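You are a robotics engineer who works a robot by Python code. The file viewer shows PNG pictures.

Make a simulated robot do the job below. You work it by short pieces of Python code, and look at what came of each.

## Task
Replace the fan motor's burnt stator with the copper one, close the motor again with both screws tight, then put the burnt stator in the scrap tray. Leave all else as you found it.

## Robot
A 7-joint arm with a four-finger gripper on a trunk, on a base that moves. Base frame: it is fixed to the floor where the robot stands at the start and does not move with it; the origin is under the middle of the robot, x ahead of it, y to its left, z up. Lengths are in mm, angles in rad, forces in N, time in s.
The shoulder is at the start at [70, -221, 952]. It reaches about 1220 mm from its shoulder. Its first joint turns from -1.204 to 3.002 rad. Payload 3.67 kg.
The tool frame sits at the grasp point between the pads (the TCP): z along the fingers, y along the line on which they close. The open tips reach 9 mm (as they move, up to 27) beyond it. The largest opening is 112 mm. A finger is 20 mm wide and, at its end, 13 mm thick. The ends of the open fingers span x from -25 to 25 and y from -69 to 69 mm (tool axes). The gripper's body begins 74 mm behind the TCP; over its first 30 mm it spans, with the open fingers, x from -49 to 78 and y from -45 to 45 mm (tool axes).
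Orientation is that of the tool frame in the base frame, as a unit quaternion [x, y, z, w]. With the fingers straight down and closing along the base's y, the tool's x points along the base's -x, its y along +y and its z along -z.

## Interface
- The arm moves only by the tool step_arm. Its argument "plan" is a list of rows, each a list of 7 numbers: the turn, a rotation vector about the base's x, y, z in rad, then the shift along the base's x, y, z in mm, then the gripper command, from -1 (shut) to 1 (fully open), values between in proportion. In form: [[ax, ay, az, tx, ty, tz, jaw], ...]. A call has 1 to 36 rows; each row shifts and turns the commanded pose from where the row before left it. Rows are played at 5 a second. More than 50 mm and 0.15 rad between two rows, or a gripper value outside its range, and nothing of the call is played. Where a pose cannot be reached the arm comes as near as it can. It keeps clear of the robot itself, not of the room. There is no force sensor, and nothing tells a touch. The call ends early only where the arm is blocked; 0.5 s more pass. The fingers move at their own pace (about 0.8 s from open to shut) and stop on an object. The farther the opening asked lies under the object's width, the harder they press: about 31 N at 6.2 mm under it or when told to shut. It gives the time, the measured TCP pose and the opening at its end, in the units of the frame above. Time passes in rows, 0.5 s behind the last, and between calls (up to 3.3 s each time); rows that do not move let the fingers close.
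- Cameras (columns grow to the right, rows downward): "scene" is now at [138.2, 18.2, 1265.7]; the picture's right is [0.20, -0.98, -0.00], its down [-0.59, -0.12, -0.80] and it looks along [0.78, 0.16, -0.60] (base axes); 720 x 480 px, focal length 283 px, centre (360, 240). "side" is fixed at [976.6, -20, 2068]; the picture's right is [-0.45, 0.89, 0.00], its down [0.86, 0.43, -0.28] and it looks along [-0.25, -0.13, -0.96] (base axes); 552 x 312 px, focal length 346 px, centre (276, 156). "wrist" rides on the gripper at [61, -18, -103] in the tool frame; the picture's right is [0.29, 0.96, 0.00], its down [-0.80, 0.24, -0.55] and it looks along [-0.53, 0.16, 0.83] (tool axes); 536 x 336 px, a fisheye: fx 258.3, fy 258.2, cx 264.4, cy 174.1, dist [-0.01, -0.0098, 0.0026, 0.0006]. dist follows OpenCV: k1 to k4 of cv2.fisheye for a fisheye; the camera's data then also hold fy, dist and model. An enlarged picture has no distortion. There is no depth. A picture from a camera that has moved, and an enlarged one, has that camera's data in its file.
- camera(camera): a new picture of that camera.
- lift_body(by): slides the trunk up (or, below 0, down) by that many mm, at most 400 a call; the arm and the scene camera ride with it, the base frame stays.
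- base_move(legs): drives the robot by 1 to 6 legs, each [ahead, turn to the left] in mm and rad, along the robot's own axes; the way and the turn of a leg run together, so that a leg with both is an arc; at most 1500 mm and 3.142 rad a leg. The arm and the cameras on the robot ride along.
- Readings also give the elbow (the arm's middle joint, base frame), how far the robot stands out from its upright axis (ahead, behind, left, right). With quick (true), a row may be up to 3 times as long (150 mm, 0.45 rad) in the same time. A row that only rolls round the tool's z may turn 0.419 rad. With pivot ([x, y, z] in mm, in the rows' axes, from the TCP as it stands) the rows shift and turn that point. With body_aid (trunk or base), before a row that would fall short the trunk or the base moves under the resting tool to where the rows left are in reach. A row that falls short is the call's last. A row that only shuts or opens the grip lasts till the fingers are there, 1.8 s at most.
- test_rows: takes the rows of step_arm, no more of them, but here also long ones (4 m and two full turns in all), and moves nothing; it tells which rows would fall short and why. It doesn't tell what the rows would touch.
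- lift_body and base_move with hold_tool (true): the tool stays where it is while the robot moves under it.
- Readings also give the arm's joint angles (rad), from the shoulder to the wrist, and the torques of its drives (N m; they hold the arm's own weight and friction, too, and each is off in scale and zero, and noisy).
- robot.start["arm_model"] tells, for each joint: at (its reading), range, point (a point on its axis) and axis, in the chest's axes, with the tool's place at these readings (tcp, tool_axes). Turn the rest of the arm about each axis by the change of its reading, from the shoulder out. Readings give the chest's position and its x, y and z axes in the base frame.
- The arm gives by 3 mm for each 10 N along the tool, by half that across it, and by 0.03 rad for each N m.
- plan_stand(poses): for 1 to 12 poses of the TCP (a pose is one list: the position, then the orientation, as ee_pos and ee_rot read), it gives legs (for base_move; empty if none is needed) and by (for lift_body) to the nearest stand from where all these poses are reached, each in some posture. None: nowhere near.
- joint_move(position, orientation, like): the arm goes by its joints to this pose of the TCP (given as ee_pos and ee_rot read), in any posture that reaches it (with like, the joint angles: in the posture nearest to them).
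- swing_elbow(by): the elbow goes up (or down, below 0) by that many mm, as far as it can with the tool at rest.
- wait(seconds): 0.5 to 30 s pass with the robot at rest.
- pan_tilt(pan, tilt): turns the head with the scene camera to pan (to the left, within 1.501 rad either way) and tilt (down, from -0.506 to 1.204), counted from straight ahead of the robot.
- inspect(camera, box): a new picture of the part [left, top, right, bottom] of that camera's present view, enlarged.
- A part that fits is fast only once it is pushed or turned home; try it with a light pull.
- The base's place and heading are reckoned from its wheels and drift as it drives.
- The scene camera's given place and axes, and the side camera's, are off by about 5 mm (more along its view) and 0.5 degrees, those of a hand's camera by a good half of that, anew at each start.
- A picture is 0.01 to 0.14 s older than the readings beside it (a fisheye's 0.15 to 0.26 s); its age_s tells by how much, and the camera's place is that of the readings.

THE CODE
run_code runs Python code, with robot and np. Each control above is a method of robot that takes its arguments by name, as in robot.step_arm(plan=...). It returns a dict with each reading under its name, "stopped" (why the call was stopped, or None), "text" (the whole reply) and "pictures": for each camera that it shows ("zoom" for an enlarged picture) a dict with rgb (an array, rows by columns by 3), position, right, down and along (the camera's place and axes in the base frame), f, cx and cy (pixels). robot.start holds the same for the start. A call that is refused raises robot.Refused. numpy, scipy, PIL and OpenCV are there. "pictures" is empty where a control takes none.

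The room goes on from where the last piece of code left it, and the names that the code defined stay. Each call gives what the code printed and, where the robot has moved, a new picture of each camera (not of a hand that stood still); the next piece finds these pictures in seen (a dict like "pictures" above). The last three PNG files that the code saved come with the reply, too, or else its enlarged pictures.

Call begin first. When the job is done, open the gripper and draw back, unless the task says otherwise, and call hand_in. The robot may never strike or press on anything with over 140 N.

Request:
begin()

```text
The code runs in /workdir/runs/start0.
t: 0.0
ee_pos: [426.9, 329.4, 985.4]
ee_rot: [0.0, 1.0, 0.0, 0.0]
gripper_width: 111.9
joint angles: [2.07, -0.084, 1.677, 1.733, 2.072, 1.546, -1.306]
joint torques: [34.14, 10.58, 19.19, -8.9, -0.23, 0.0, 0.11]
elbow: [521.2, -141.5, 1200.7]
trunk travel left (down, up): [-400.0, 440.0]
robot x, y, heading: [0.3, -0.7, 0.002]
stands out: [611.0, 280.0, 408.0, 300.0]
chest position: [0.2, -0.7, 951.6]
chest axes: [[1.0, 0.0, -0.0002], [0.0, 1.0, 0.0], [0.0002, 0.0, 1.0]]
head pan, tilt: [0.206, 0.644]
at 0 s; pictures: scene, wrist, side
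```

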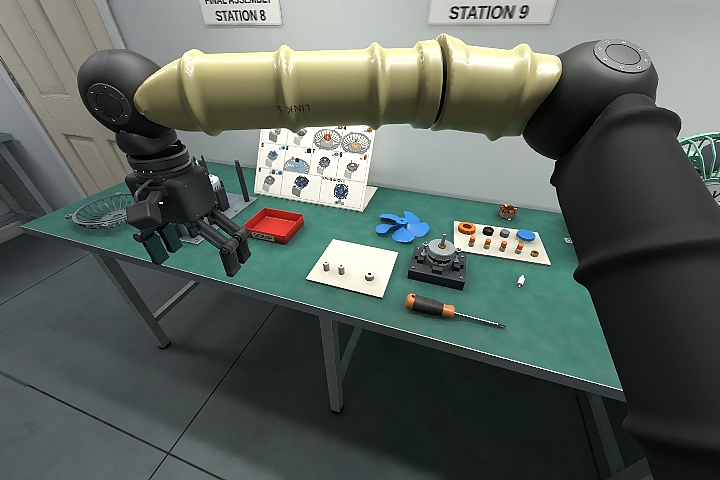

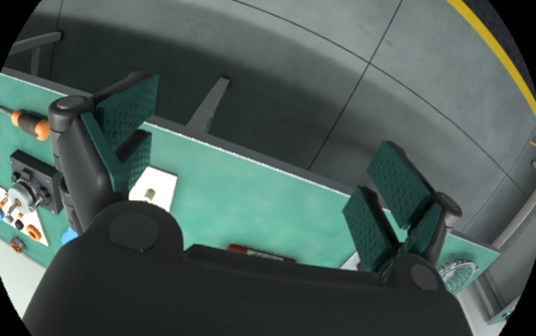

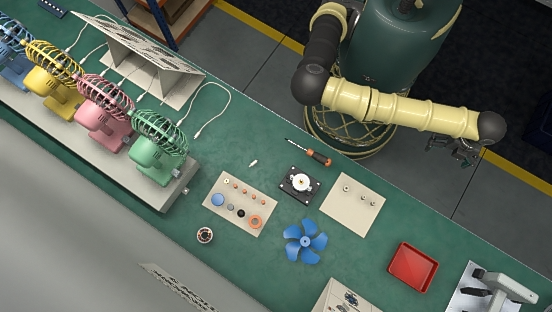

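```python
print(robot.start.keys())
print(robot.start['arm_model'])
from PIL import Image
def save(p,name):
    Image.fromarray(np.asarray(p['rgb']).astype('uint8')).save(name)
r=robot.inspect(camera='scene',box=[390,220,490,300]); save(r['pictures']['zoom'],'a.png'); print(r['text'])
r=robot.inspect(camera='scene',box=[440,190,560,280]); save(r['pictures']['zoom'],'b.png')
r=robot.inspect(camera='scene',box=[245,115,385,220]); save(r['pictures']['zoom'],'c.png')
```

```text
dict_keys(['stopped', 'text', 't', 'ee_pos', 'ee_rot', 'gripper_width', 'joint angles', 'joint torques', 'elbow', 'trunk travel left (down, up)', 'robot x, y, heading', 'stands out', 'chest position', 'chest axes', 'head pan, tilt', 'pictures', 'arm_model'])
{'at': [2.07014, -0.08308, 1.67656, 1.73276, 2.07101, 1.54636, -1.30498], 'range': [[-1.15192, 2.96706], [-0.40143, 2.56563], [-2.56563, 2.56563], [0.03491, 2.51327], [-2.86234, 2.86234], [-2.00713, 2.00713], [-3.00197, 3.00197]], 'point': [[69.8, -136.1, 0.1], [69.8, -221.4, 0.1], [206.3, -208.5, 74.6], [520.2, -142.1, 250.3], [510.8, 14.9, 264.0], [425.1, 329.8, 256.0], [425.1, 329.8, 201.0]], 'axis': [[0.0, -1.0, 0.0], [0.479, 0.0, -0.8778], [0.8748, 0.083, 0.4774], [-0.4687, -0.1051, 0.8771], [-0.2625, 0.9646, -0.0246], [-0.9649, -0.2626, -0.0002], [0.0003, -0.0001, -1.0]], 'slides': [False, False, False, False, False, False, False], 'tcp': [425.1, 329.8, 34.5], 'tool_axes': [[-1.0, 0.0001, -0.0003], [0.0001, 1.0, -0.0001], [0.0003, -0.0001, -1.0]]}
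6.00 times; it has an f, cx and cy of its own
at 0 s; pictures: a.png, b.png, c.png
```

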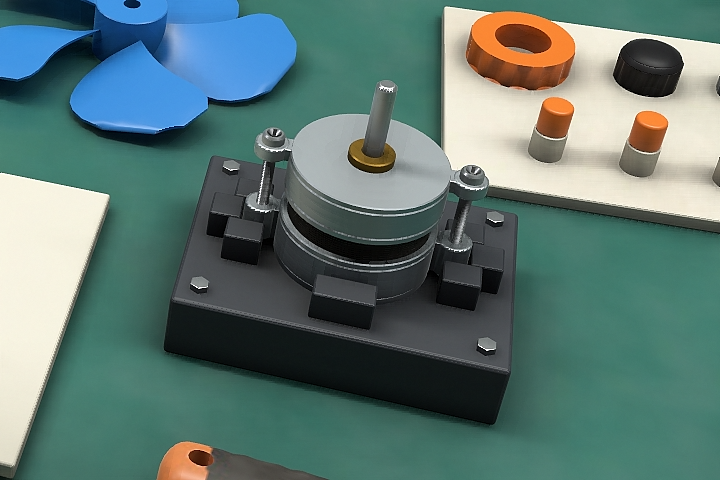

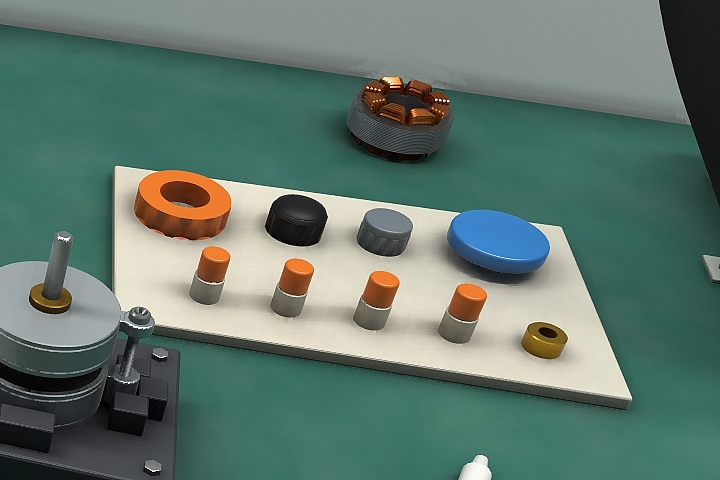

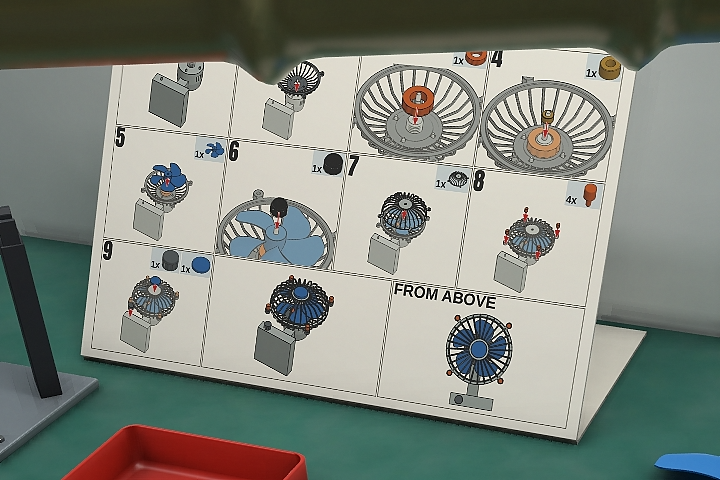

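```python
r=robot.inspect(camera='scene',box=[395,270,515,350]); save(r['pictures']['zoom'],'a.png'); z_sd=r['pictures']['zoom']
r=robot.inspect(camera='scene',box=[295,225,415,305]); save(r['pictures']['zoom'],'b.png'); z_bd=r['pictures']['zoom']
r=robot.inspect(camera='side',box=[260,130,400,230]); save(r['pictures']['zoom'],'c.png'); z_side=r['pictures']['zoom']
print({k:v for k,v in z_side.items() if k!='rgb'}, z_side['rgb'].shape)
print({k:v for k,v in robot.start['pictures']['wrist'].items() if k!='rgb'})
```

```text
{'position': array([ 976.6,  -20. , 2068. ]), 'right': array([-0.4503,  0.8929,  0.    ]), 'down': array([ 0.8566,  0.432 , -0.2821]), 'along': array([-0.2519, -0.127 , -0.9594]), 'f': 1080.5, 'cx': 107.5, 'cy': 81.1, 'age_s': 0.04} (312, 552, 3)
{'position': array([ 363.7,  312.2, 1090.1]), 'right': array([-0.2887,  0.9574,  0.0021]), 'down': array([0.7981, 0.2395, 0.553 ]), 'along': array([ 0.5289,  0.1614, -0.8332]), 'f': 258.3, 'cx': 264.4, 'cy': 174.1, 'fy': 258.2, 'dist': array([-0.01  , -0.0098,  0.0026,  0.0006]), 'model': 'fisheye', 'age_s': 0.184}
at 0 s; pictures: a.png, b.png, c.png
```

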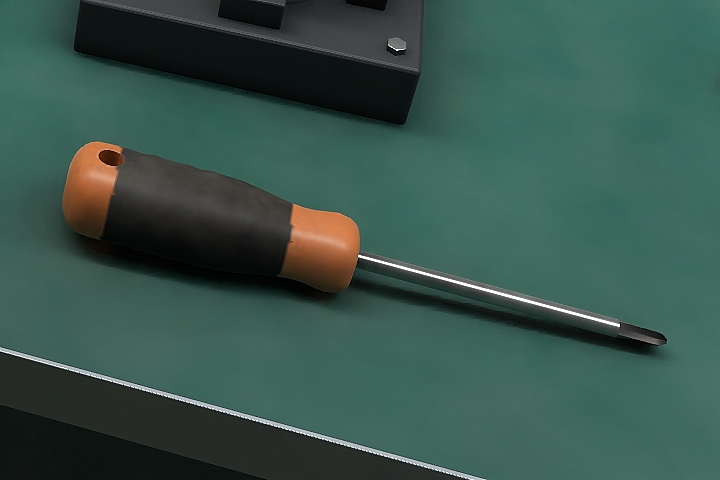

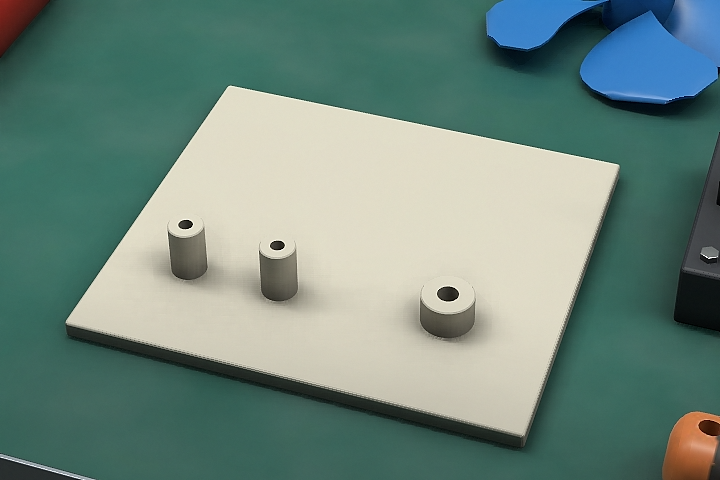

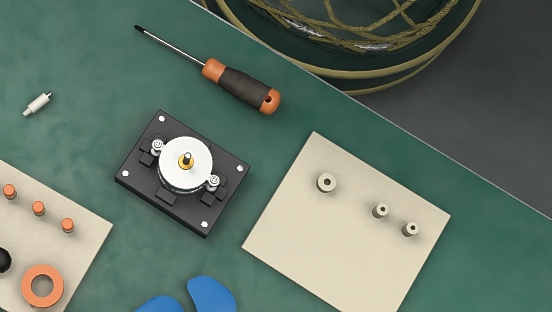

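```python
import cv2, time
from scipy.spatial.transform import Rotation as Rot
np.set_printoptions(precision=2,suppress=True,linewidth=150)
def ray(p,u,v):
    if p.get('model')=='fisheye':
        K=np.array([[p['f'],0,p['cx']],[0,p['fy'],p['cy']],[0,0,1.]])
        x,y=cv2.fisheye.undistortPoints(np.array([[[u,v]]],float),K,np.array(p['dist'],float))[0,0]
    else:
        x=(u-p['cx'])/p['f']; y=(v-p['cy'])/p['f']
    d=np.array(p['along'])+x*np.array(p['right'])+y*np.array(p['down'])
    return np.array(p['position'],float), d/np.linalg.norm(d)
def onz(p,u,v,z):
    o,d=ray(p,u,v); return o+d*(z-o[2])/d[2]
def tri(*obs):
    A=np.zeros((3,3));b=np.zeros(3);rs=[]
    for p,u,v in obs:
        o,d=ray(p,u,v);M=np.eye(3)-np.outer(d,d);A+=M;b+=M@o;rs.append((o,M))
    X=np.linalg.solve(A,b)
    return X,np.array([np.linalg.norm(M@(X-o)) for o,M in rs])
def proj(p,X):
    d=np.array(X,float)-p['position']; x=d@p['right'];y=d@p['down'];z=d@p['along']
    if p.get('model')=='fisheye':
        r=np.hypot(x,y);th=np.arctan2(r,z);k=p['dist'];td=th*(1+k[0]*th**2+k[1]*th**4+k[2]*th**6+k[3]*th**8)
        return np.array([p['cx']+p['f']*td*x/r,p['cy']+p['fy']*td*y/r])
    return np.array([p['cx']+p['f']*x/z,p['cy']+p['f']*y/z])
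def zoom(cam,box,name=None):
    r=robot.inspect(camera=cam,box=[float(b) for b in box]); z=r['pictures']['zoom']
    if name: save(z,name)
    return z
def zat(cam,X,name=None,mag=6):
    p=robot.camera(camera=cam)['pictures'][cam]
    u,v=proj(p,X); H,W=p['rgb'].shape[:2]
    w=W/mag/2;h=H/mag/2
    u=min(max(u,w),W-w); v=min(max(v,h),H-h)
    return zoom(cam,[u-w,v-h,u+w,v+h],name)
z1=zoom('scene',[380,215,500,295],'a.png')
z2=zoom('side',[255,158,347,210],'b.png')
im=Image.fromarray(z2['rgb']).resize((1104,624),Image.LANCZOS); im.save('b.png')
print({k:v for k,v in z1.items() if k!='rgb'})
print({k:v for k,v in z2.items() if k!='rgb'})
```

```text
{'position': array([ 138.2,   18.2, 1265.7]), 'right': array([ 0.2 , -0.98, -0.  ]), 'down': array([-0.59, -0.12, -0.8 ]), 'along': array([ 0.78,  0.16, -0.6 ]), 'f': 1700.0, 'cx': -120.0, 'cy': 150.0, 'age_s': 0.023}
{'position': array([ 976.6,  -20. , 2068. ]), 'right': array([-0.45,  0.89,  0.  ]), 'down': array([ 0.86,  0.43, -0.28]), 'along': array([-0.25, -0.13, -0.96]), 'f': 2077.9, 'cx': 126.0, 'cy': -12.0, 'age_s': 0.04}
at 0 s; pictures: a.png, b.png
```

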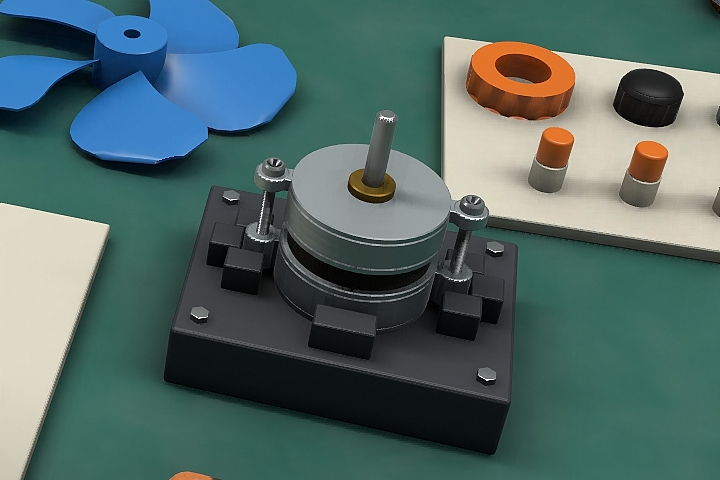

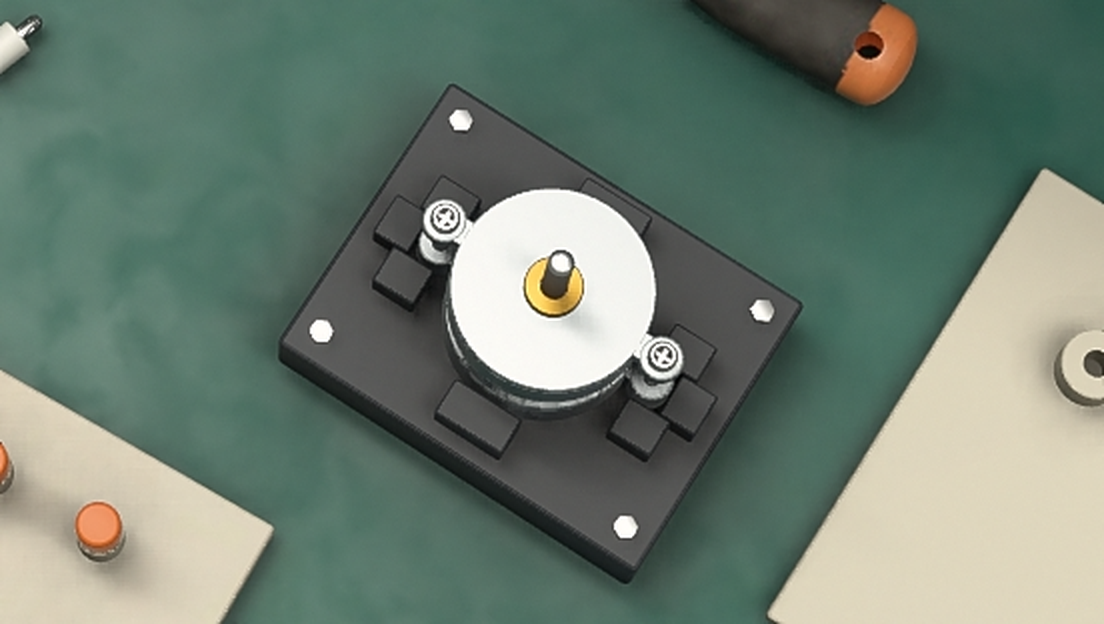

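```python
pts={'scrL':((274,162),(662,355)),'scrR':((472,201),(445,216)),'shaft':((386,115),(561,261)),
'b1':((231,195),(625,526)),'b2':((199,312),(762,311)),'b3':((487,374),(461,120)),'b4':((495,247),(321,331))}
for k,(a,b) in pts.items():
    print(k,*tri((z1,*a),(z2,b[0]/2,b[1]/2)))
for k,a,b in [('h1',(186,224),(412,228)),('h2',(277,245),(382,209)),('h3',(448,293),(327,181)),('c1',(67,324),(450,215)),('c2',(525,436),(314,131)),('c3',(619,166),(242,246))]:
    print(k,*tri((z_bd,*a),(z_side,*b)))
for k,a,b in [('tip',(665,340),(135,27)),('hole',(110,157),(269,100)),('neck',(360,260),(205,66))]:
    print(k,*tri((z_sd,*a),(z_side,*b)))
S=robot.start['pictures']
print('stator',*tri((S['scene'],507,208),(S['side'],205,234)))
print('tray',*tri((S['scene'],274,225),(S['side'],413,267)))
```

```text
scrL [706.39 -22.86 849.22] [3.47 3.47]
scrR [696.92 -99.35 848.85] [3.68 3.68]
shaft [701.46 -61.08 881.64] [3.54 3.54]
b1 [748.34 -10.29 797.63] [3.44 3.44]
b2 [668.39  -0.85 797.34] [3.36 3.36]
b3 [ 654.86 -112.08  797.58] [4.13 4.13]
b4 [ 735.32 -121.32  797.4 ] [4.11 4.11]
h1 [642.62 211.88 796.25] [1.84 1.84]
h2 [637.63 171.46 796.36] [1.92 1.92]
h3 [633.49  99.96 787.27] [2.63 2.63]
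c1 [600.72 251.63 770.72] [1.78 1.78]
c2 [578.83  61.07 771.34] [3.73 3.73]
c3 [747.47  41.44 771.9 ] [3.31 3.31]
tip [ 554.3  -198.17  769.92] [5.42 5.42]
hole [575.02  -5.74 795.87] [4.24 4.24]
neck [563.58 -96.17 775.16] [5.24 5.24]
stator [1017.83 -285.64  796.16] [1.11 1.11]
tray [787.37 423.4  784.79] [2.37 2.37]
at 0 s; pictures: none, as the robot has not moved
```

```python
R0=Rot.from_quat([0,1,0,0])
def Rz(deg): return Rot.from_euler('z',deg,degrees=True)
def Rx(deg): return Rot.from_euler('x',deg,degrees=True)
def Ry(deg): return Rot.from_euler('y',deg,degrees=True)
class St: pass
st=St(); st.p=np.array(robot.start['ee_pos'],float); st.R=Rot.from_quat(robot.start['ee_rot']); st.jaw=1.0; st.last=robot.start
def jw(w): return float(np.clip(w/56.0-1,-1,1))
def rows_to(p0,Ra,p1,Rb,jaw,step=40,astep=0.13):
    dp=np.array(p1,float)-p0; rv=(Rb*Ra.inv()).as_rotvec()
    n=int(max(1,np.ceil(np.linalg.norm(dp)/step),np.ceil(np.linalg.norm(rv)/astep)))
    return [[*map(float,rv/n),*map(float,dp/n),float(jaw)] for i in range(n)]
def rep(r):
    e=(Rot.from_quat(r['ee_rot'])*st.R.inv()).as_rotvec()
    print('t',r['t'],'pos',np.array(r['ee_pos']),'err',np.array(r['ee_pos'])-st.p,'rerr(deg)',np.degrees(e),'w',r['gripper_width'],'stop',r['stopped'])
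    print('   q',np.array(r['joint angles']),'tau',np.array(r['joint torques']))
def play(rows,quiet=False,**kw):
    r=None
    for i in range(0,len(rows),36):
        ch=rows[i:i+36]
        r=robot.step_arm(plan=ch,**kw); st.last=r
        for w in ch:
            st.R=Rot.from_rotvec(w[:3])*st.R; st.p=st.p+np.array(w[3:6]); st.jaw=w[6]
        if r['stopped']:
            print('STOPPED',r['text']); rep(r)
            st.p=np.array(r['ee_pos'],float); st.R=Rot.from_quat(r['ee_rot'])
            raise RuntimeError('stopped')
    if not quiet: rep(r)
    return r
def go(p=None,R=None,jaw=None,step=40,astep=0.13,quiet=False,hold=0):
    p=st.p if p is None else p; R=st.R if R is None else R; jaw=st.jaw if jaw is None else jaw
    rows=rows_to(st.p,st.R,p,R,jaw,step,astep)+[[0,0,0,0,0,0,float(jaw)]]*hold
    return play(rows,quiet)
def test(*poses):
    rows=[];p=st.p;R=st.R
    for pp,RR in poses:
        rows.append([*map(float,(RR*R.inv()).as_rotvec()),*map(float,np.array(pp)-p),st.jaw]);p=np.array(pp,float);R=RR
    print(robot.test_rows(plan=rows)['text'])
test(([500,200,1000],R0),([680,-61,960],R0))
```

```text
every row is in reach
at 0 s; pictures: scene, wrist, side
```

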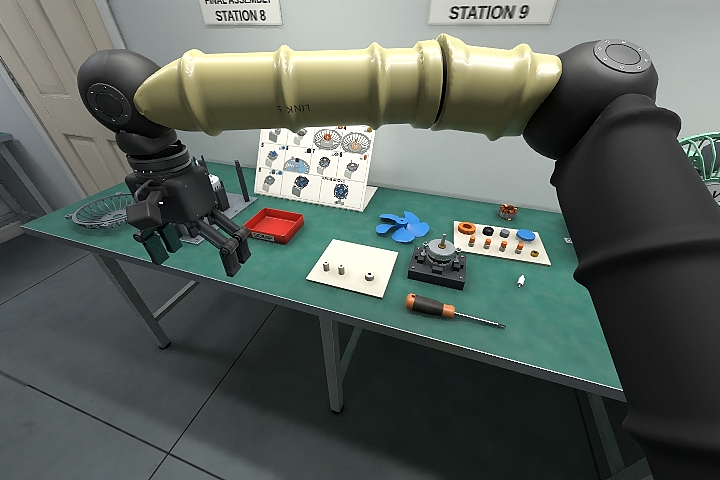

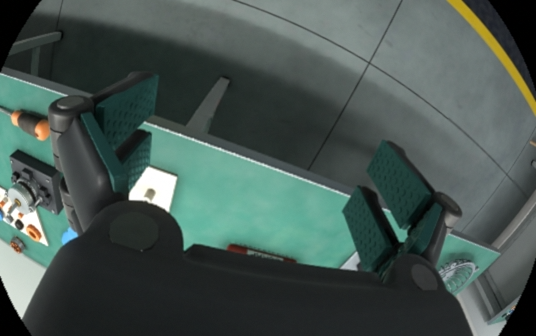

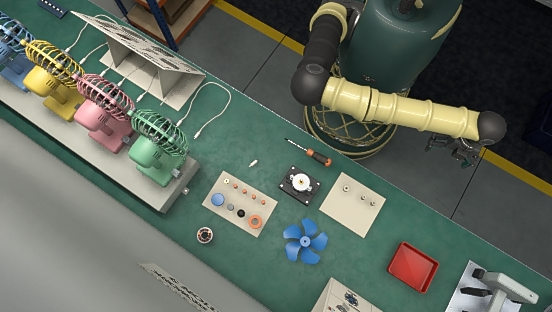

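```python
go([560,150,1000]); go([690,-61,950])
```

```text
t 1.7 pos [560.8 149.6 999.7] err [ 0.8 -0.4 -0.3] rerr(deg) [0.23 0.11 0.  ] w 111.9 stop None
   q [ 2.01  0.28  1.64  1.82  2.03  1.64 -1.56] tau [40.12  2.98 19.35 -8.49 -0.27  0.03  0.09]
t 3.6 pos [689.  -59.5 951.8] err [-1.   1.5  1.8] rerr(deg) [0.23 0.11 0.11] w 111.9 stop None
   q [ 1.92  0.62  1.56  1.81  1.9   1.69 -1.93] tau [41.72 -2.97 19.71 -6.28 -0.26  0.05  0.16]
at 4 s; pictures: scene, wrist, side
```

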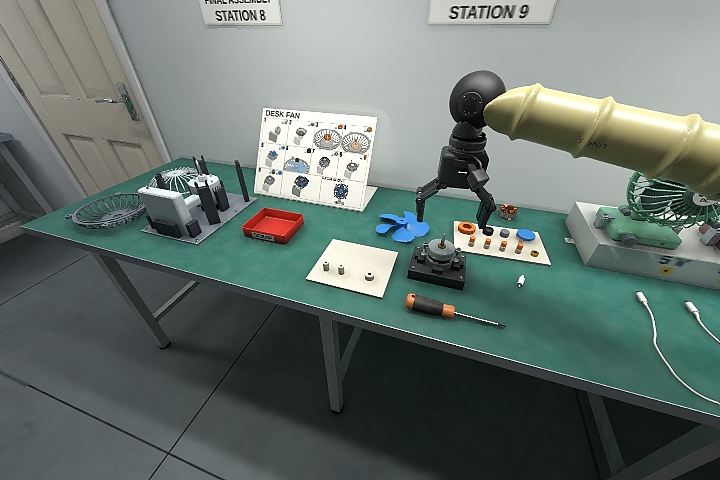

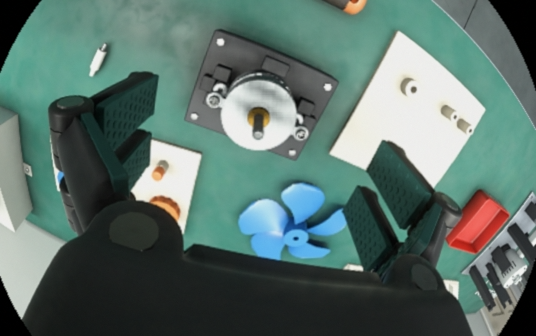

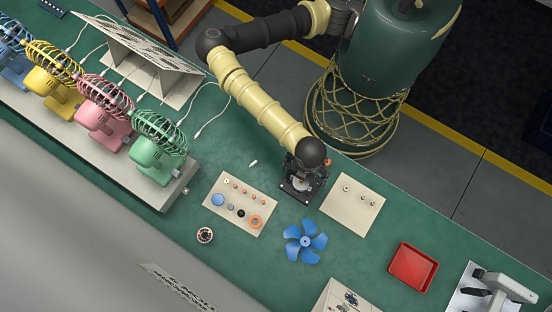

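```python
w1=zoom('wrist',[180,30,340,160],'a.png'); print({k:v for k,v in w1.items() if k!='rgb'},w1['rgb'].shape)
zoom('scene',[215,185,335,265],'b.png')
zoom('scene',[245,100,395,200],'c.png')
print(robot.wait(seconds=1)['text'])
```

```text
{'position': array([ 627. ,  -79.1, 1055. ]), 'right': array([-0.29,  0.96,  0.  ]), 'down': array([0.8 , 0.24, 0.55]), 'along': array([ 0.53,  0.16, -0.83]), 'f': 738.7, 'cx': 283.8, 'cy': 530.5, 'age_s': 0.203} (536, 536, 3)
t: 4.6
ee_pos: [688.1, -59.5, 951.0]
ee_rot: [0.001, 1.0, 0.0, -0.001]
gripper_width: 111.9
joint angles: [1.922, 0.618, 1.562, 1.81, 1.895, 1.689, -1.93]
joint torques: [41.94, -3.92, 20.39, -6.03, -0.2, -0.06, 0.1]
elbow: [486.3, -491.4, 1106.8]
trunk travel left (down, up): [-400.0, 440.0]
robot x, y, heading: [0.3, -0.7, 0.002]
stands out: [743.0, 280.0, 300.0, 569.0]
chest position: [0.2, -1.1, 951.3]
chest axes: [[1.0, 0.0, -0.0002], [0.0, 1.0, 0.0004], [0.0002, -0.0004, 1.0]]
head pan, tilt: [0.206, 0.644]
at 5 s; pictures: scene, wrist, side, a.png, b.png, c.png
```

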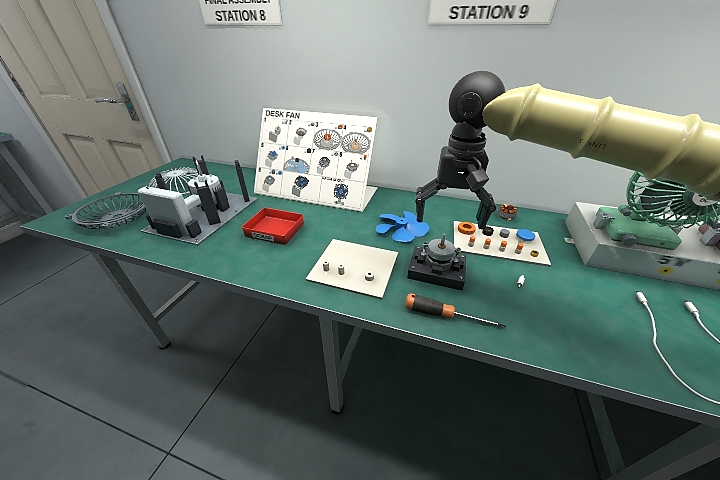

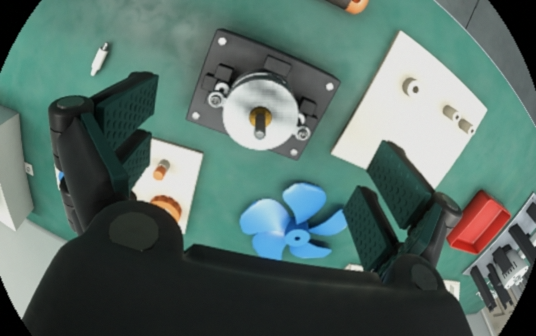

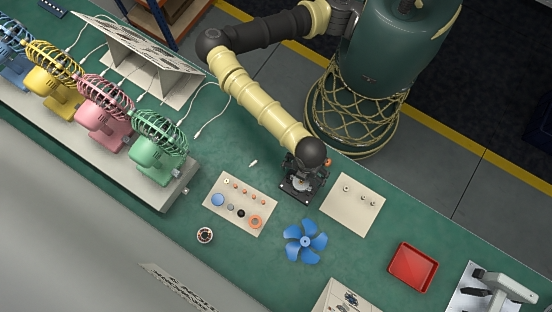

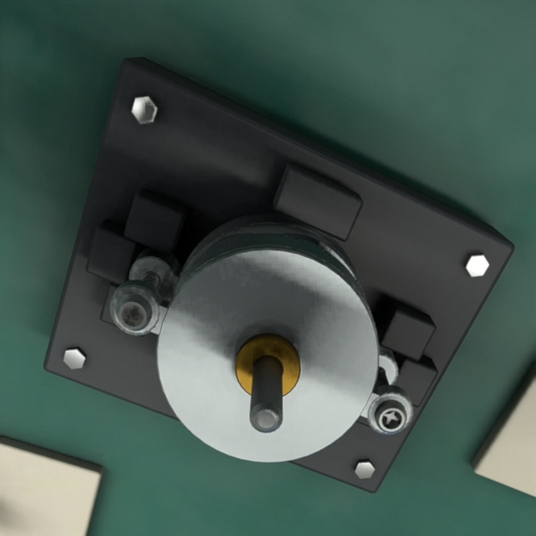

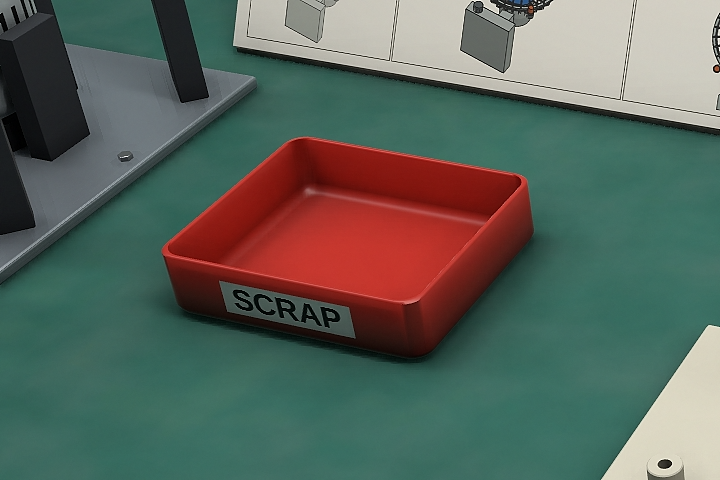

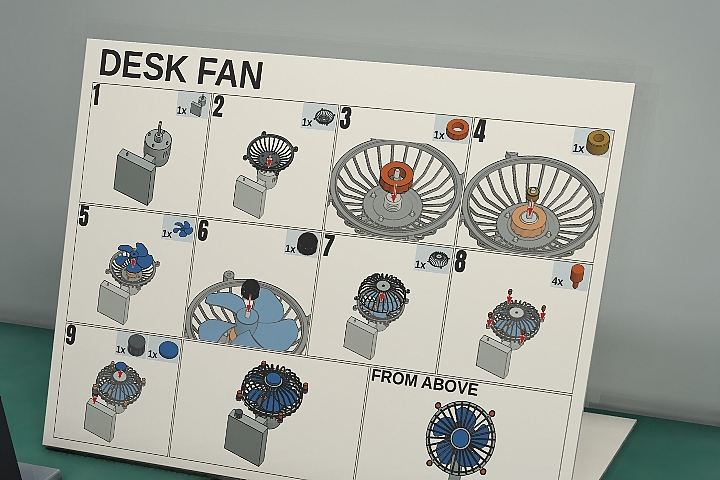

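```python
r=go([560,20,1000],R=Rz(80)*R0,jaw=jw(0),hold=5)
zg=zat('scene',[560,20,1030],'a.png',mag=4)
wz=zoom('wrist',[164,74,364,274],'b.png')
for p in ([0,0,0],[25,0,0],[-25,0,0],[0,0,27]):
    X=np.array(r['ee_pos'])+Rot.from_quat(r['ee_rot']).apply(p); print(p,proj(zg,X),proj(wz,X))
```

```text
t 7.8 pos [ 560.7   20.4 1000.5] err [0.7 0.4 0.5] rerr(deg) [ 0.06 -0.25  0.02] w 0.0 stop None
   q [ 1.88  0.51  1.79  1.98  1.98  1.79 -2.99] tau [38.82 -1.25 18.84 -7.22 -0.25 -0.07  0.11]
[0, 0, 0] [352.12 298.74] [264.27 250.13]
[25, 0, 0] [409.62 310.54] [305.21 133.02]
[-25, 0, 0] [296.32 287.28] [231.42 344.1 ]
[0, 0, 27] [345.89 349.68] [264.75 188.46]
at 8 s; pictures: scene, wrist, side, a.png, b.png
```

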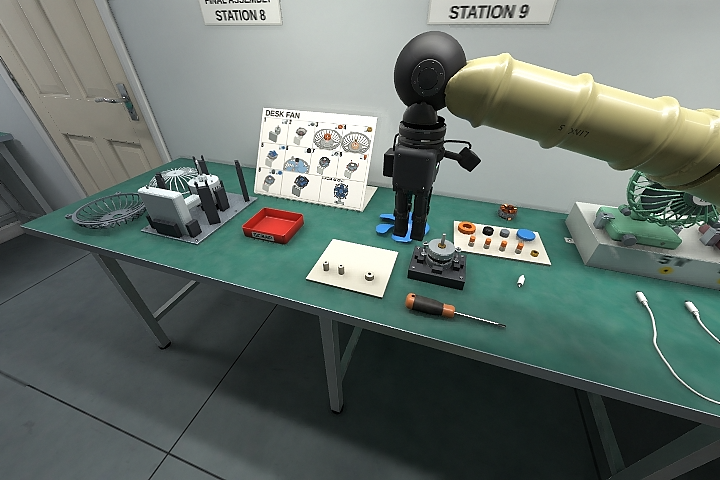

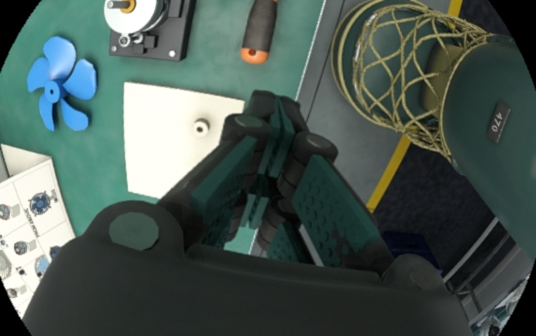

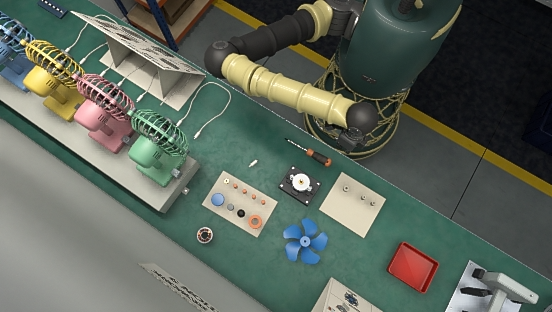

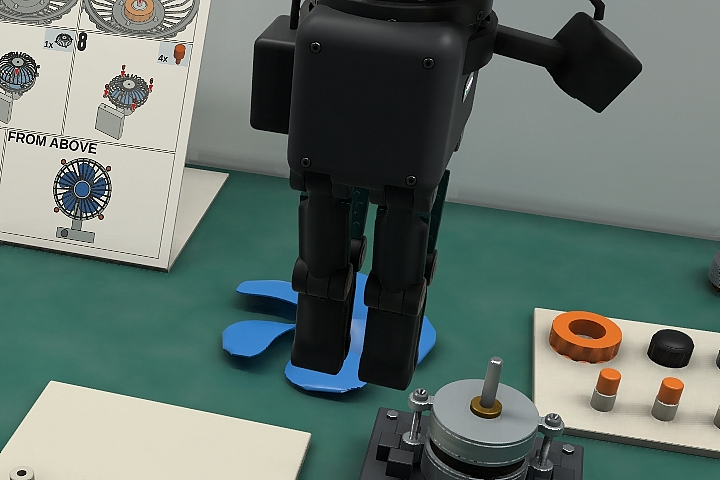

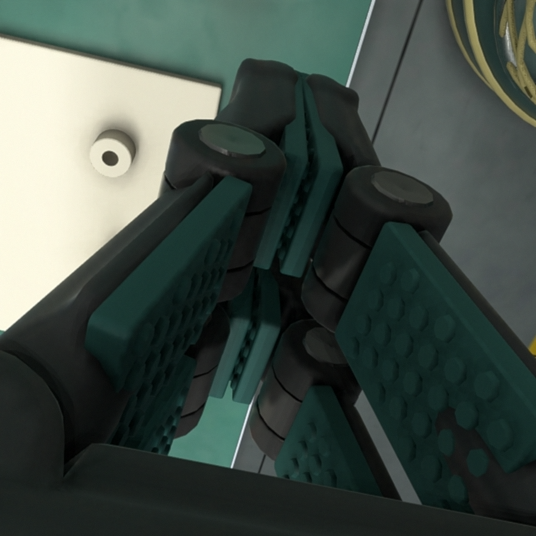

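```python
from scipy import ndimage as ndi
P={'b1':np.array([748.3,-10.3,797.5]),'b2':np.array([668.4,-0.9,797.5]),'b3':np.array([654.9,-112.1,797.5]),'b4':np.array([735.3,-121.3,797.5]),
'h1':np.array([642.6,211.9,796.3]),'h2':np.array([637.6,171.5,796.3]),'h3':np.array([633.5,100,787.3]),
'scrL':np.array([706.4,-22.9,849.2]),'scrR':np.array([696.9,-99.4,849]),'shaft':np.array([701.5,-61.1,881.6])}
def zpt(cam,p,X,mag=6):
    u,v=proj(p,X); H,W=p['rgb'].shape[:2]
    if not(8<u<W-8 and 8<v<H-8): return None
    w=W/mag/2;h=(W if cam=='wrist' else H)/mag/2
    u=min(max(u,w),W-w); v=min(max(v,h),H-h)
    return zoom(cam,[u-w,v-h,u+w,v+h])
views=[]
def snap(keys,cams=('wrist',)):
    r=robot.wait(seconds=1.0); st.last=r
    V={'r':r,'cmd':(st.p.copy(),st.R),'z':{}}
    for cam in cams:
        p=robot.camera(camera=cam)['pictures'][cam]; V[cam]=p
        for k in keys:
            z=zpt(cam,p,P[k])
            if z is not None: V['z'][(cam,k)]=z
    views.append(V); return V
def crop(z,c,h,size):
    im=Image.fromarray(np.asarray(z['rgb']).astype('uint8'))
    return im.transform((size,size),Image.EXTENT,(c[0]+.5-h,c[1]+.5-h,c[0]+.5+h,c[1]+.5+h),Image.BICUBIC)
from PIL import ImageDraw
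t0=time.time()
keys=list(P)
go([640,40,960],R=Rz(30)*R0,jaw=1); snap(keys)
go([690,-61,940],R=Rz(0)*R0); snap(keys)
go([690,-61,940],R=Rz(-60)*R0); snap(keys)
go([690,-61,940],R=Rz(-120)*R0); snap(keys)
go([690,-61,940],R=Rz(-180)*R0); snap(keys)
go([690,-61,940],R=Rz(-240)*R0); snap(keys)
print(time.time()-t0)
for V in views: print(np.array(V['r']['ee_pos'])-V['cmd'][0],np.degrees((Rot.from_quat(V['r']['ee_rot'])*V['cmd'][1].inv()).as_rotvec()))
def montage(vs,keys,name,cam='wrist',h=60,size=110,marks=None):
    M=Image.new('RGB',(size*len(keys),size*len(vs)))
    for i,V in enumerate(vs):
        for j,k in enumerate(keys):
            z=V['z'].get((cam,k))
            if z is None: continue
            c=proj(z,P[k]); im=crop(z,c,h,size); d=ImageDraw.Draw(im); d.text((2,2),k,fill='red')
            if marks and (cam,k) in V.get('det',{}):
                m=(np.array(V['det'][(cam,k)])-c)*size/(2*h)+size/2; d.line([m[0]-5,m[1],m[0]+5,m[1]],fill='red'); d.line([m[0],m[1]-5,m[0],m[1]+5],fill='red')
            M.paste(im,(j*size,i*size))
    M.save(name)
montage(views,keys,'a.png')
```

```text
t 9.7 pos [637.7  42.  961.3] err [-2.3  2.   1.3] rerr(deg) [-0.25  0.05  0.02] w 111.8 stop None
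   q [ 1.91  0.46  1.63  1.83  1.92  1.7  -2.27] tau [42.27 -1.09 20.24 -6.32 -0.26 -0.13  0.07]
t 12.1 pos [686.8 -55.2 942.4] err [-3.2  5.8  2.4] rerr(deg) [ 0.   -0.11 -0.  ] w 111.8 stop None
   q [ 1.92  0.61  1.55  1.82  1.89  1.68 -1.92] tau [40.82 -2.61 20.5  -6.42 -0.35 -0.08  0.06]
t 15.2 pos [688.  -61.2 941.9] err [-2.  -0.2  1.9] rerr(deg) [ 0.16  0.04 -0.16] w 111.8 stop None
   q [ 1.99  0.62  1.45  1.82  1.93  1.61 -0.9 ] tau [41.35 -4.02 20.65 -6.57 -0.18 -0.09  0.06]
t 18.5 pos [688.6 -60.7 940. ] err [-1.4  0.3  0. ] rerr(deg) [ 0.16 -0.04  0.  ] w 111.8 stop None
   q [2.09 0.6  1.33 1.82 1.99 1.53 0.11] tau [40.46 -4.64 20.21 -7.56 -0.3  -0.09  0.07]
t 21.7 pos [689.1 -59.5 939.9] err [-0.9  1.5 -0.1] rerr(deg) [ 0.23 -0.   -0.11] w 111.8 stop None
   q [2.19 0.58 1.2  1.82 2.06 1.44 1.12] tau [39.32 -4.8  19.34 -9.11 -0.26  0.03  0.04]
t 24.9 pos [688.9 -60.5 940.5] err [-1.1  0.5  0.5] rerr(deg) [ 0.1  -0.06 -0.16] w 111.8 stop None
   q [2.31 0.52 1.03 1.82 2.16 1.34 2.1 ] tau [ 39.18  -4.63  17.84 -10.46  -0.36  -0.17   0.04]
45.777514934539795
[-2.4  1.7  1.1] [-0.25  0.05  0.27]
[-2.1  4.   0.7] [ 0.23  0.   -0.  ]
[-0.4  1.4  1.5] [ 0.16  0.04 -0.  ]
[-1.5  0.4  0.2] [ 0.16 -0.04  0.  ]
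[-0.6  1.  -0.5] [ 0.23 -0.11 -0.11]
[-1.   0.4  0.6] [ 0.26 -0.02 -0.  ]
at 26 s; pictures: scene, wrist, side, a.png
```

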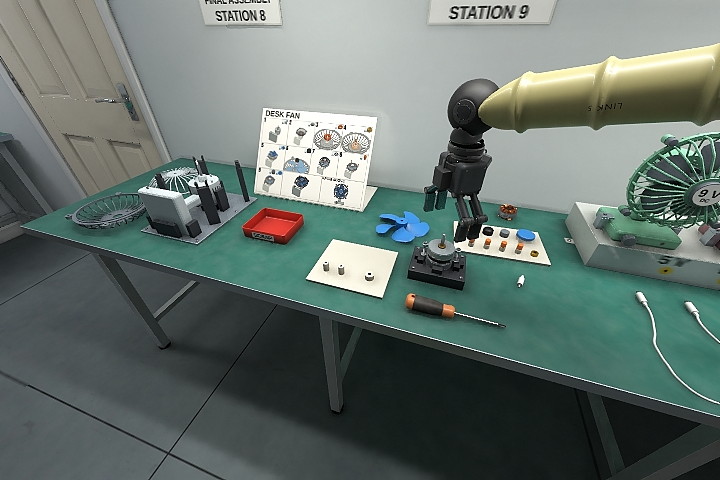

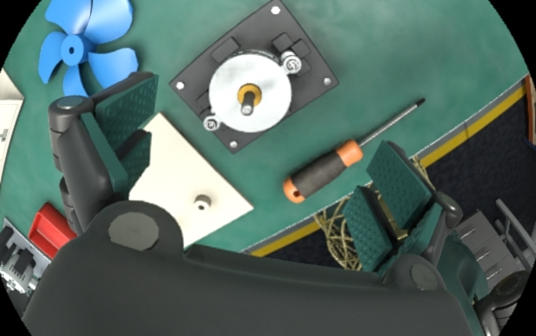

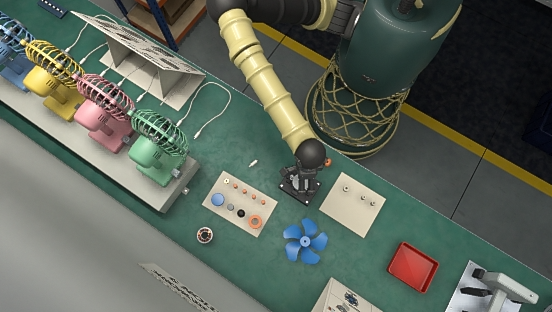

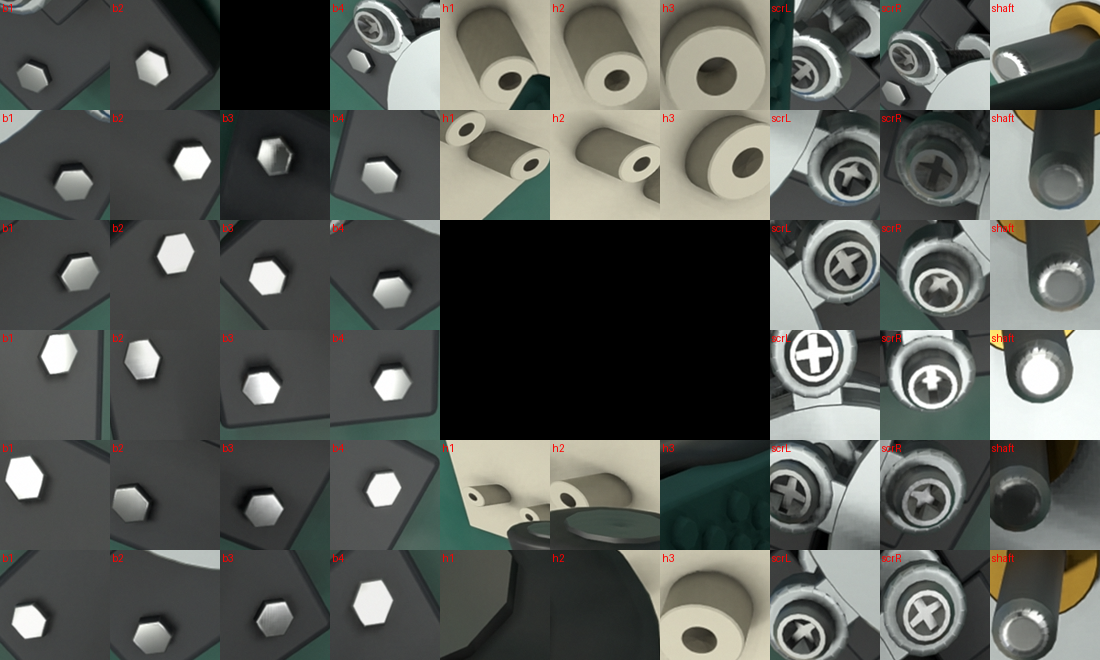

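```python
def gray(z): return np.asarray(z['rgb']).astype(float).mean(2)
def blob(z,c,dark=False,h=60,amin=60):
    g=gray(z); x0=int(max(0,c[0]-h));y0=int(max(0,c[1]-h)); s=g[y0:int(c[1]+h),x0:int(c[0]+h)]
    if s.size==0: return None
    bg=np.median(s)
    if dark: m=s<(s.min()+np.percentile(s,95))/2*0.85
    else: m=s>bg+max(14,0.15*(s.max()-bg))
    m=ndi.binary_fill_holes(ndi.binary_opening(m,iterations=1))
    L,n=ndi.label(m); best=None
    for i in range(1,n+1):
        ys,xs=np.nonzero(L==i)
        if len(xs)<amin or xs.min()==0 or ys.min()==0 or xs.max()==s.shape[1]-1 or ys.max()==s.shape[0]-1: continue
        hull=cv2.convexHull(np.c_[xs,ys].astype(np.float32)); mo=cv2.moments(hull)
        q=np.array([mo['m10']/mo['m00']+x0,mo['m01']/mo['m00']+y0]); d=np.linalg.norm(q-c)
        if best is None or d<best[0]: best=(d,q)
    return None if best is None else best[1]
for V in views:
    V['det']={}
    for (cam,k),z in V['z'].items():
        if k[0] in 'bh':
            q=blob(z,proj(z,P[k]),dark=k[0]=='h',h=75)
            if q is not None: V['det'][(cam,k)]=q
montage(views,keys[:7],'a.png',marks=True,size=150)
```

```text
at 26 s; pictures: a.png
```

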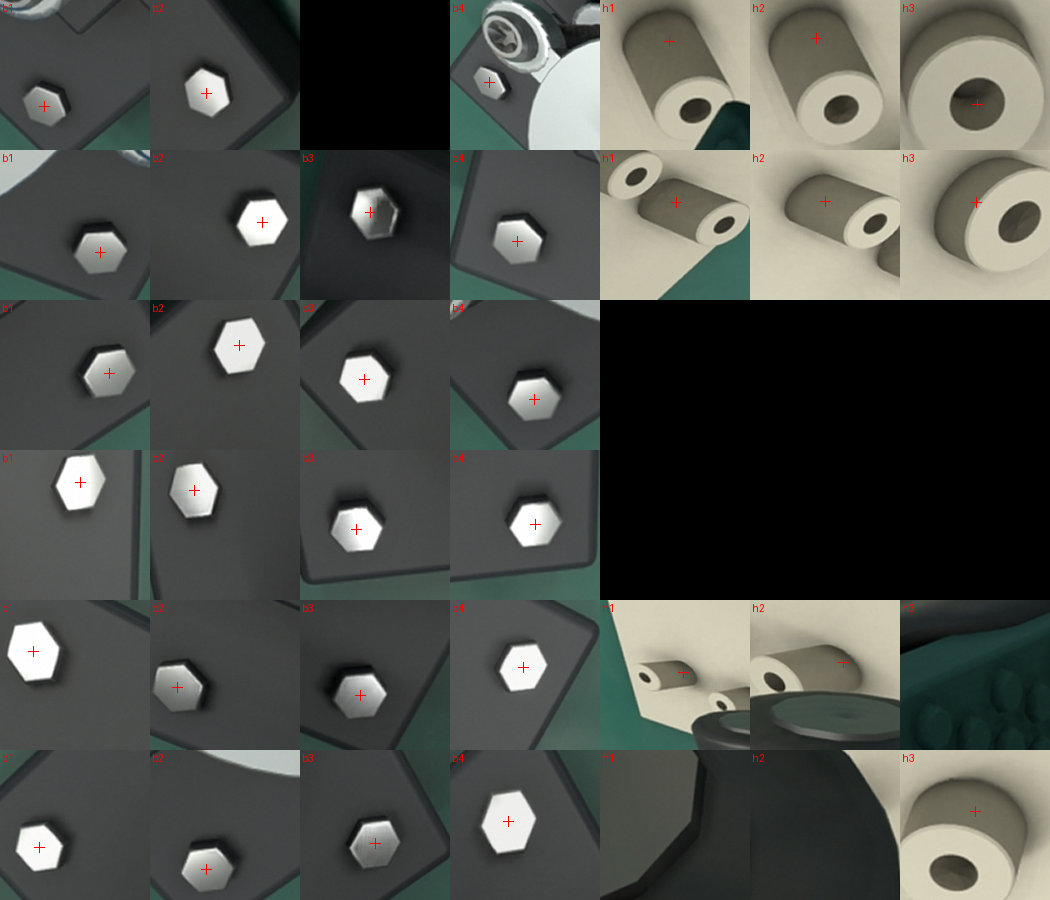

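```python
def hole(z,c,h=75):
    g=ndi.gaussian_filter(gray(z),1); x0=int(max(0,c[0]-h));y0=int(max(0,c[1]-h)); s=g[y0:int(c[1]+h),x0:int(c[0]+h)]
    if s.size==0: return None
    m=s<(np.percentile(s,97)*0.62+0.0)
    L,n=ndi.label(m); best=None
    for i in range(1,n+1):
        mm=ndi.binary_fill_holes(L==i); ys,xs=np.nonzero(mm)
        if len(xs)<40 or xs.min()==0 or ys.min()==0 or xs.max()==s.shape[1]-1 or ys.max()==s.shape[0]-1: continue
        C=np.cov(np.c_[xs,ys].T); fill=len(xs)/(4*np.pi*np.sqrt(np.linalg.det(C)))
        if fill<0.985: continue
        sc=s[mm].mean()
        if best is None or sc<best[0]: best=(sc,np.array([xs.mean()+x0,ys.mean()+y0]))
    return None if best is None else best[1]
def detect(V):
    V['det']={}
    for (cam,k),z in V['z'].items():
        q=None
        if k[0]=='b': q=blob(z,proj(z,P[k]),h=75 if cam=='wrist' else 25,amin=60 if cam=='wrist' else 20)
        if k[0]=='h': q=hole(z,proj(z,P[k]),h=75 if cam=='wrist' else 25)
        if q is not None: V['det'][(cam,k)]=q
def settle(n=2): 
    return robot.wait(seconds=n)
go([690,-61,940],R=Ry(25)*Rz(-180)*R0); settle(); snap(keys)
go([690,-61,940],R=Rx(25)*Rz(-120)*R0); settle(); snap(keys)
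go([700,-61,930],R=Rx(-25)*Rz(-90)*R0); settle(); snap(keys)
go([690,-61,930],R=Ry(-25)*Rz(0)*R0); settle(); snap(keys)
go([640,140,900],R=Rz(0)*R0); settle(); snap(keys)
go([640,140,900],R=Rz(-90)*R0); settle(); snap(keys)
go([660,140,900],R=Rz(-180)*R0); settle(); snap(keys)
for V in views: detect(V)
for V in views[6:]: print(np.array(V['r']['ee_pos'])-V['cmd'][0],np.degrees((Rot.from_quat(V['r']['ee_rot'])*V['cmd'][1].inv()).as_rotvec()))
montage(views[:7],keys[:7],'a.png',marks=True,size=120)
montage(views[7:],keys[:7],'b.png',marks=True,size=120)
```

```text
t 28.1 pos [688.  -60.8 940.8] err [-2.   0.2  0.8] rerr(deg) [ 0.11  0.07 -0.02] w 111.8 stop None
   q [2.06 0.51 1.25 1.59 2.36 1.74 1.01] tau [44.72 -4.06 19.19 -7.48  0.34  0.25  0.12]
t 33.6 pos [688.7 -60.8 940.9] err [-1.3  0.2  0.9] rerr(deg) [-0.11  0.12 -0.12] w 111.8 stop None
   q [1.89 0.79 1.54 1.88 2.05 1.3  0.04] tau [39.13 -5.57 20.84 -5.53  0.19 -0.76  0.15]
t 38.6 pos [699.7 -59.7 931.9] err [-0.3  1.3  1.9] rerr(deg) [-0.24 -0.08  0.02] w 111.8 stop None
   q [ 2.15  0.39  1.18  1.74  1.92  1.77 -0.39] tau [42.55 -0.2  18.42 -9.04 -0.48  0.55  0.07]
t 44.7 pos [689.6 -60.1 930.8] err [-0.4  0.9  0.8] rerr(deg) [ 0.02  0.04 -0.11] w 111.8 stop None
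   q [ 2.16  0.65  1.26  2.06  1.58  1.33 -1.75] tau [37.   -5.63 19.03 -8.64 -0.82 -0.14  0.06]
t 49.4 pos [635.4 143.  898.2] err [-4.6  3.  -1.8] rerr(deg) [-0.23  0.   -0.23] w 111.8 stop None
   q [ 2.04  0.26  1.37  1.76  2.    1.43 -1.72] tau [41.57  1.72 19.43 -7.76 -0.26 -0.1   0.06]
t 55.4 pos [639.1 141.7 899.8] err [-0.9  1.7 -0.2] rerr(deg) [-0.16 -0.16 -0.49] w 111.8 stop None
   q [ 2.22  0.21  1.16  1.76  2.17  1.26 -0.25] tau [ 40.     5.17  17.32 -10.39  -0.34   0.     0.06]
t 61.4 pos [657.9 140.6 902.6] err [-2.1  0.6  2.6] rerr(deg) [ 0.11  0.34 -0.23] w 111.8 stop None
   q [2.41 0.08 0.89 1.71 2.46 1.08 1.09] tau [ 38.43   7.95  12.88 -12.92  -0.24  -0.1    0.1 ]
[-1.8  0.4  0.5] [-0.    0.07 -0.  ]
[-1.3  0.6  0.5] [-0.13  0.14 -0.17]
[-0.6  1.4  2. ] [ 0.09 -0.1  -0.06]
[-0.2  0.8  1.2] [ 0.05  0.04 -0.22]
[-4.2  3.  -2.1] [-0.11  0.   -0.23]
[-0.8  1.4 -0.2] [-0.16 -0.16 -0.16]
[-2.2  0.8  2.7] [ 0.23  0.34 -0.23]
at 64 s; pictures: scene, wrist, side, a.png, b.png
```

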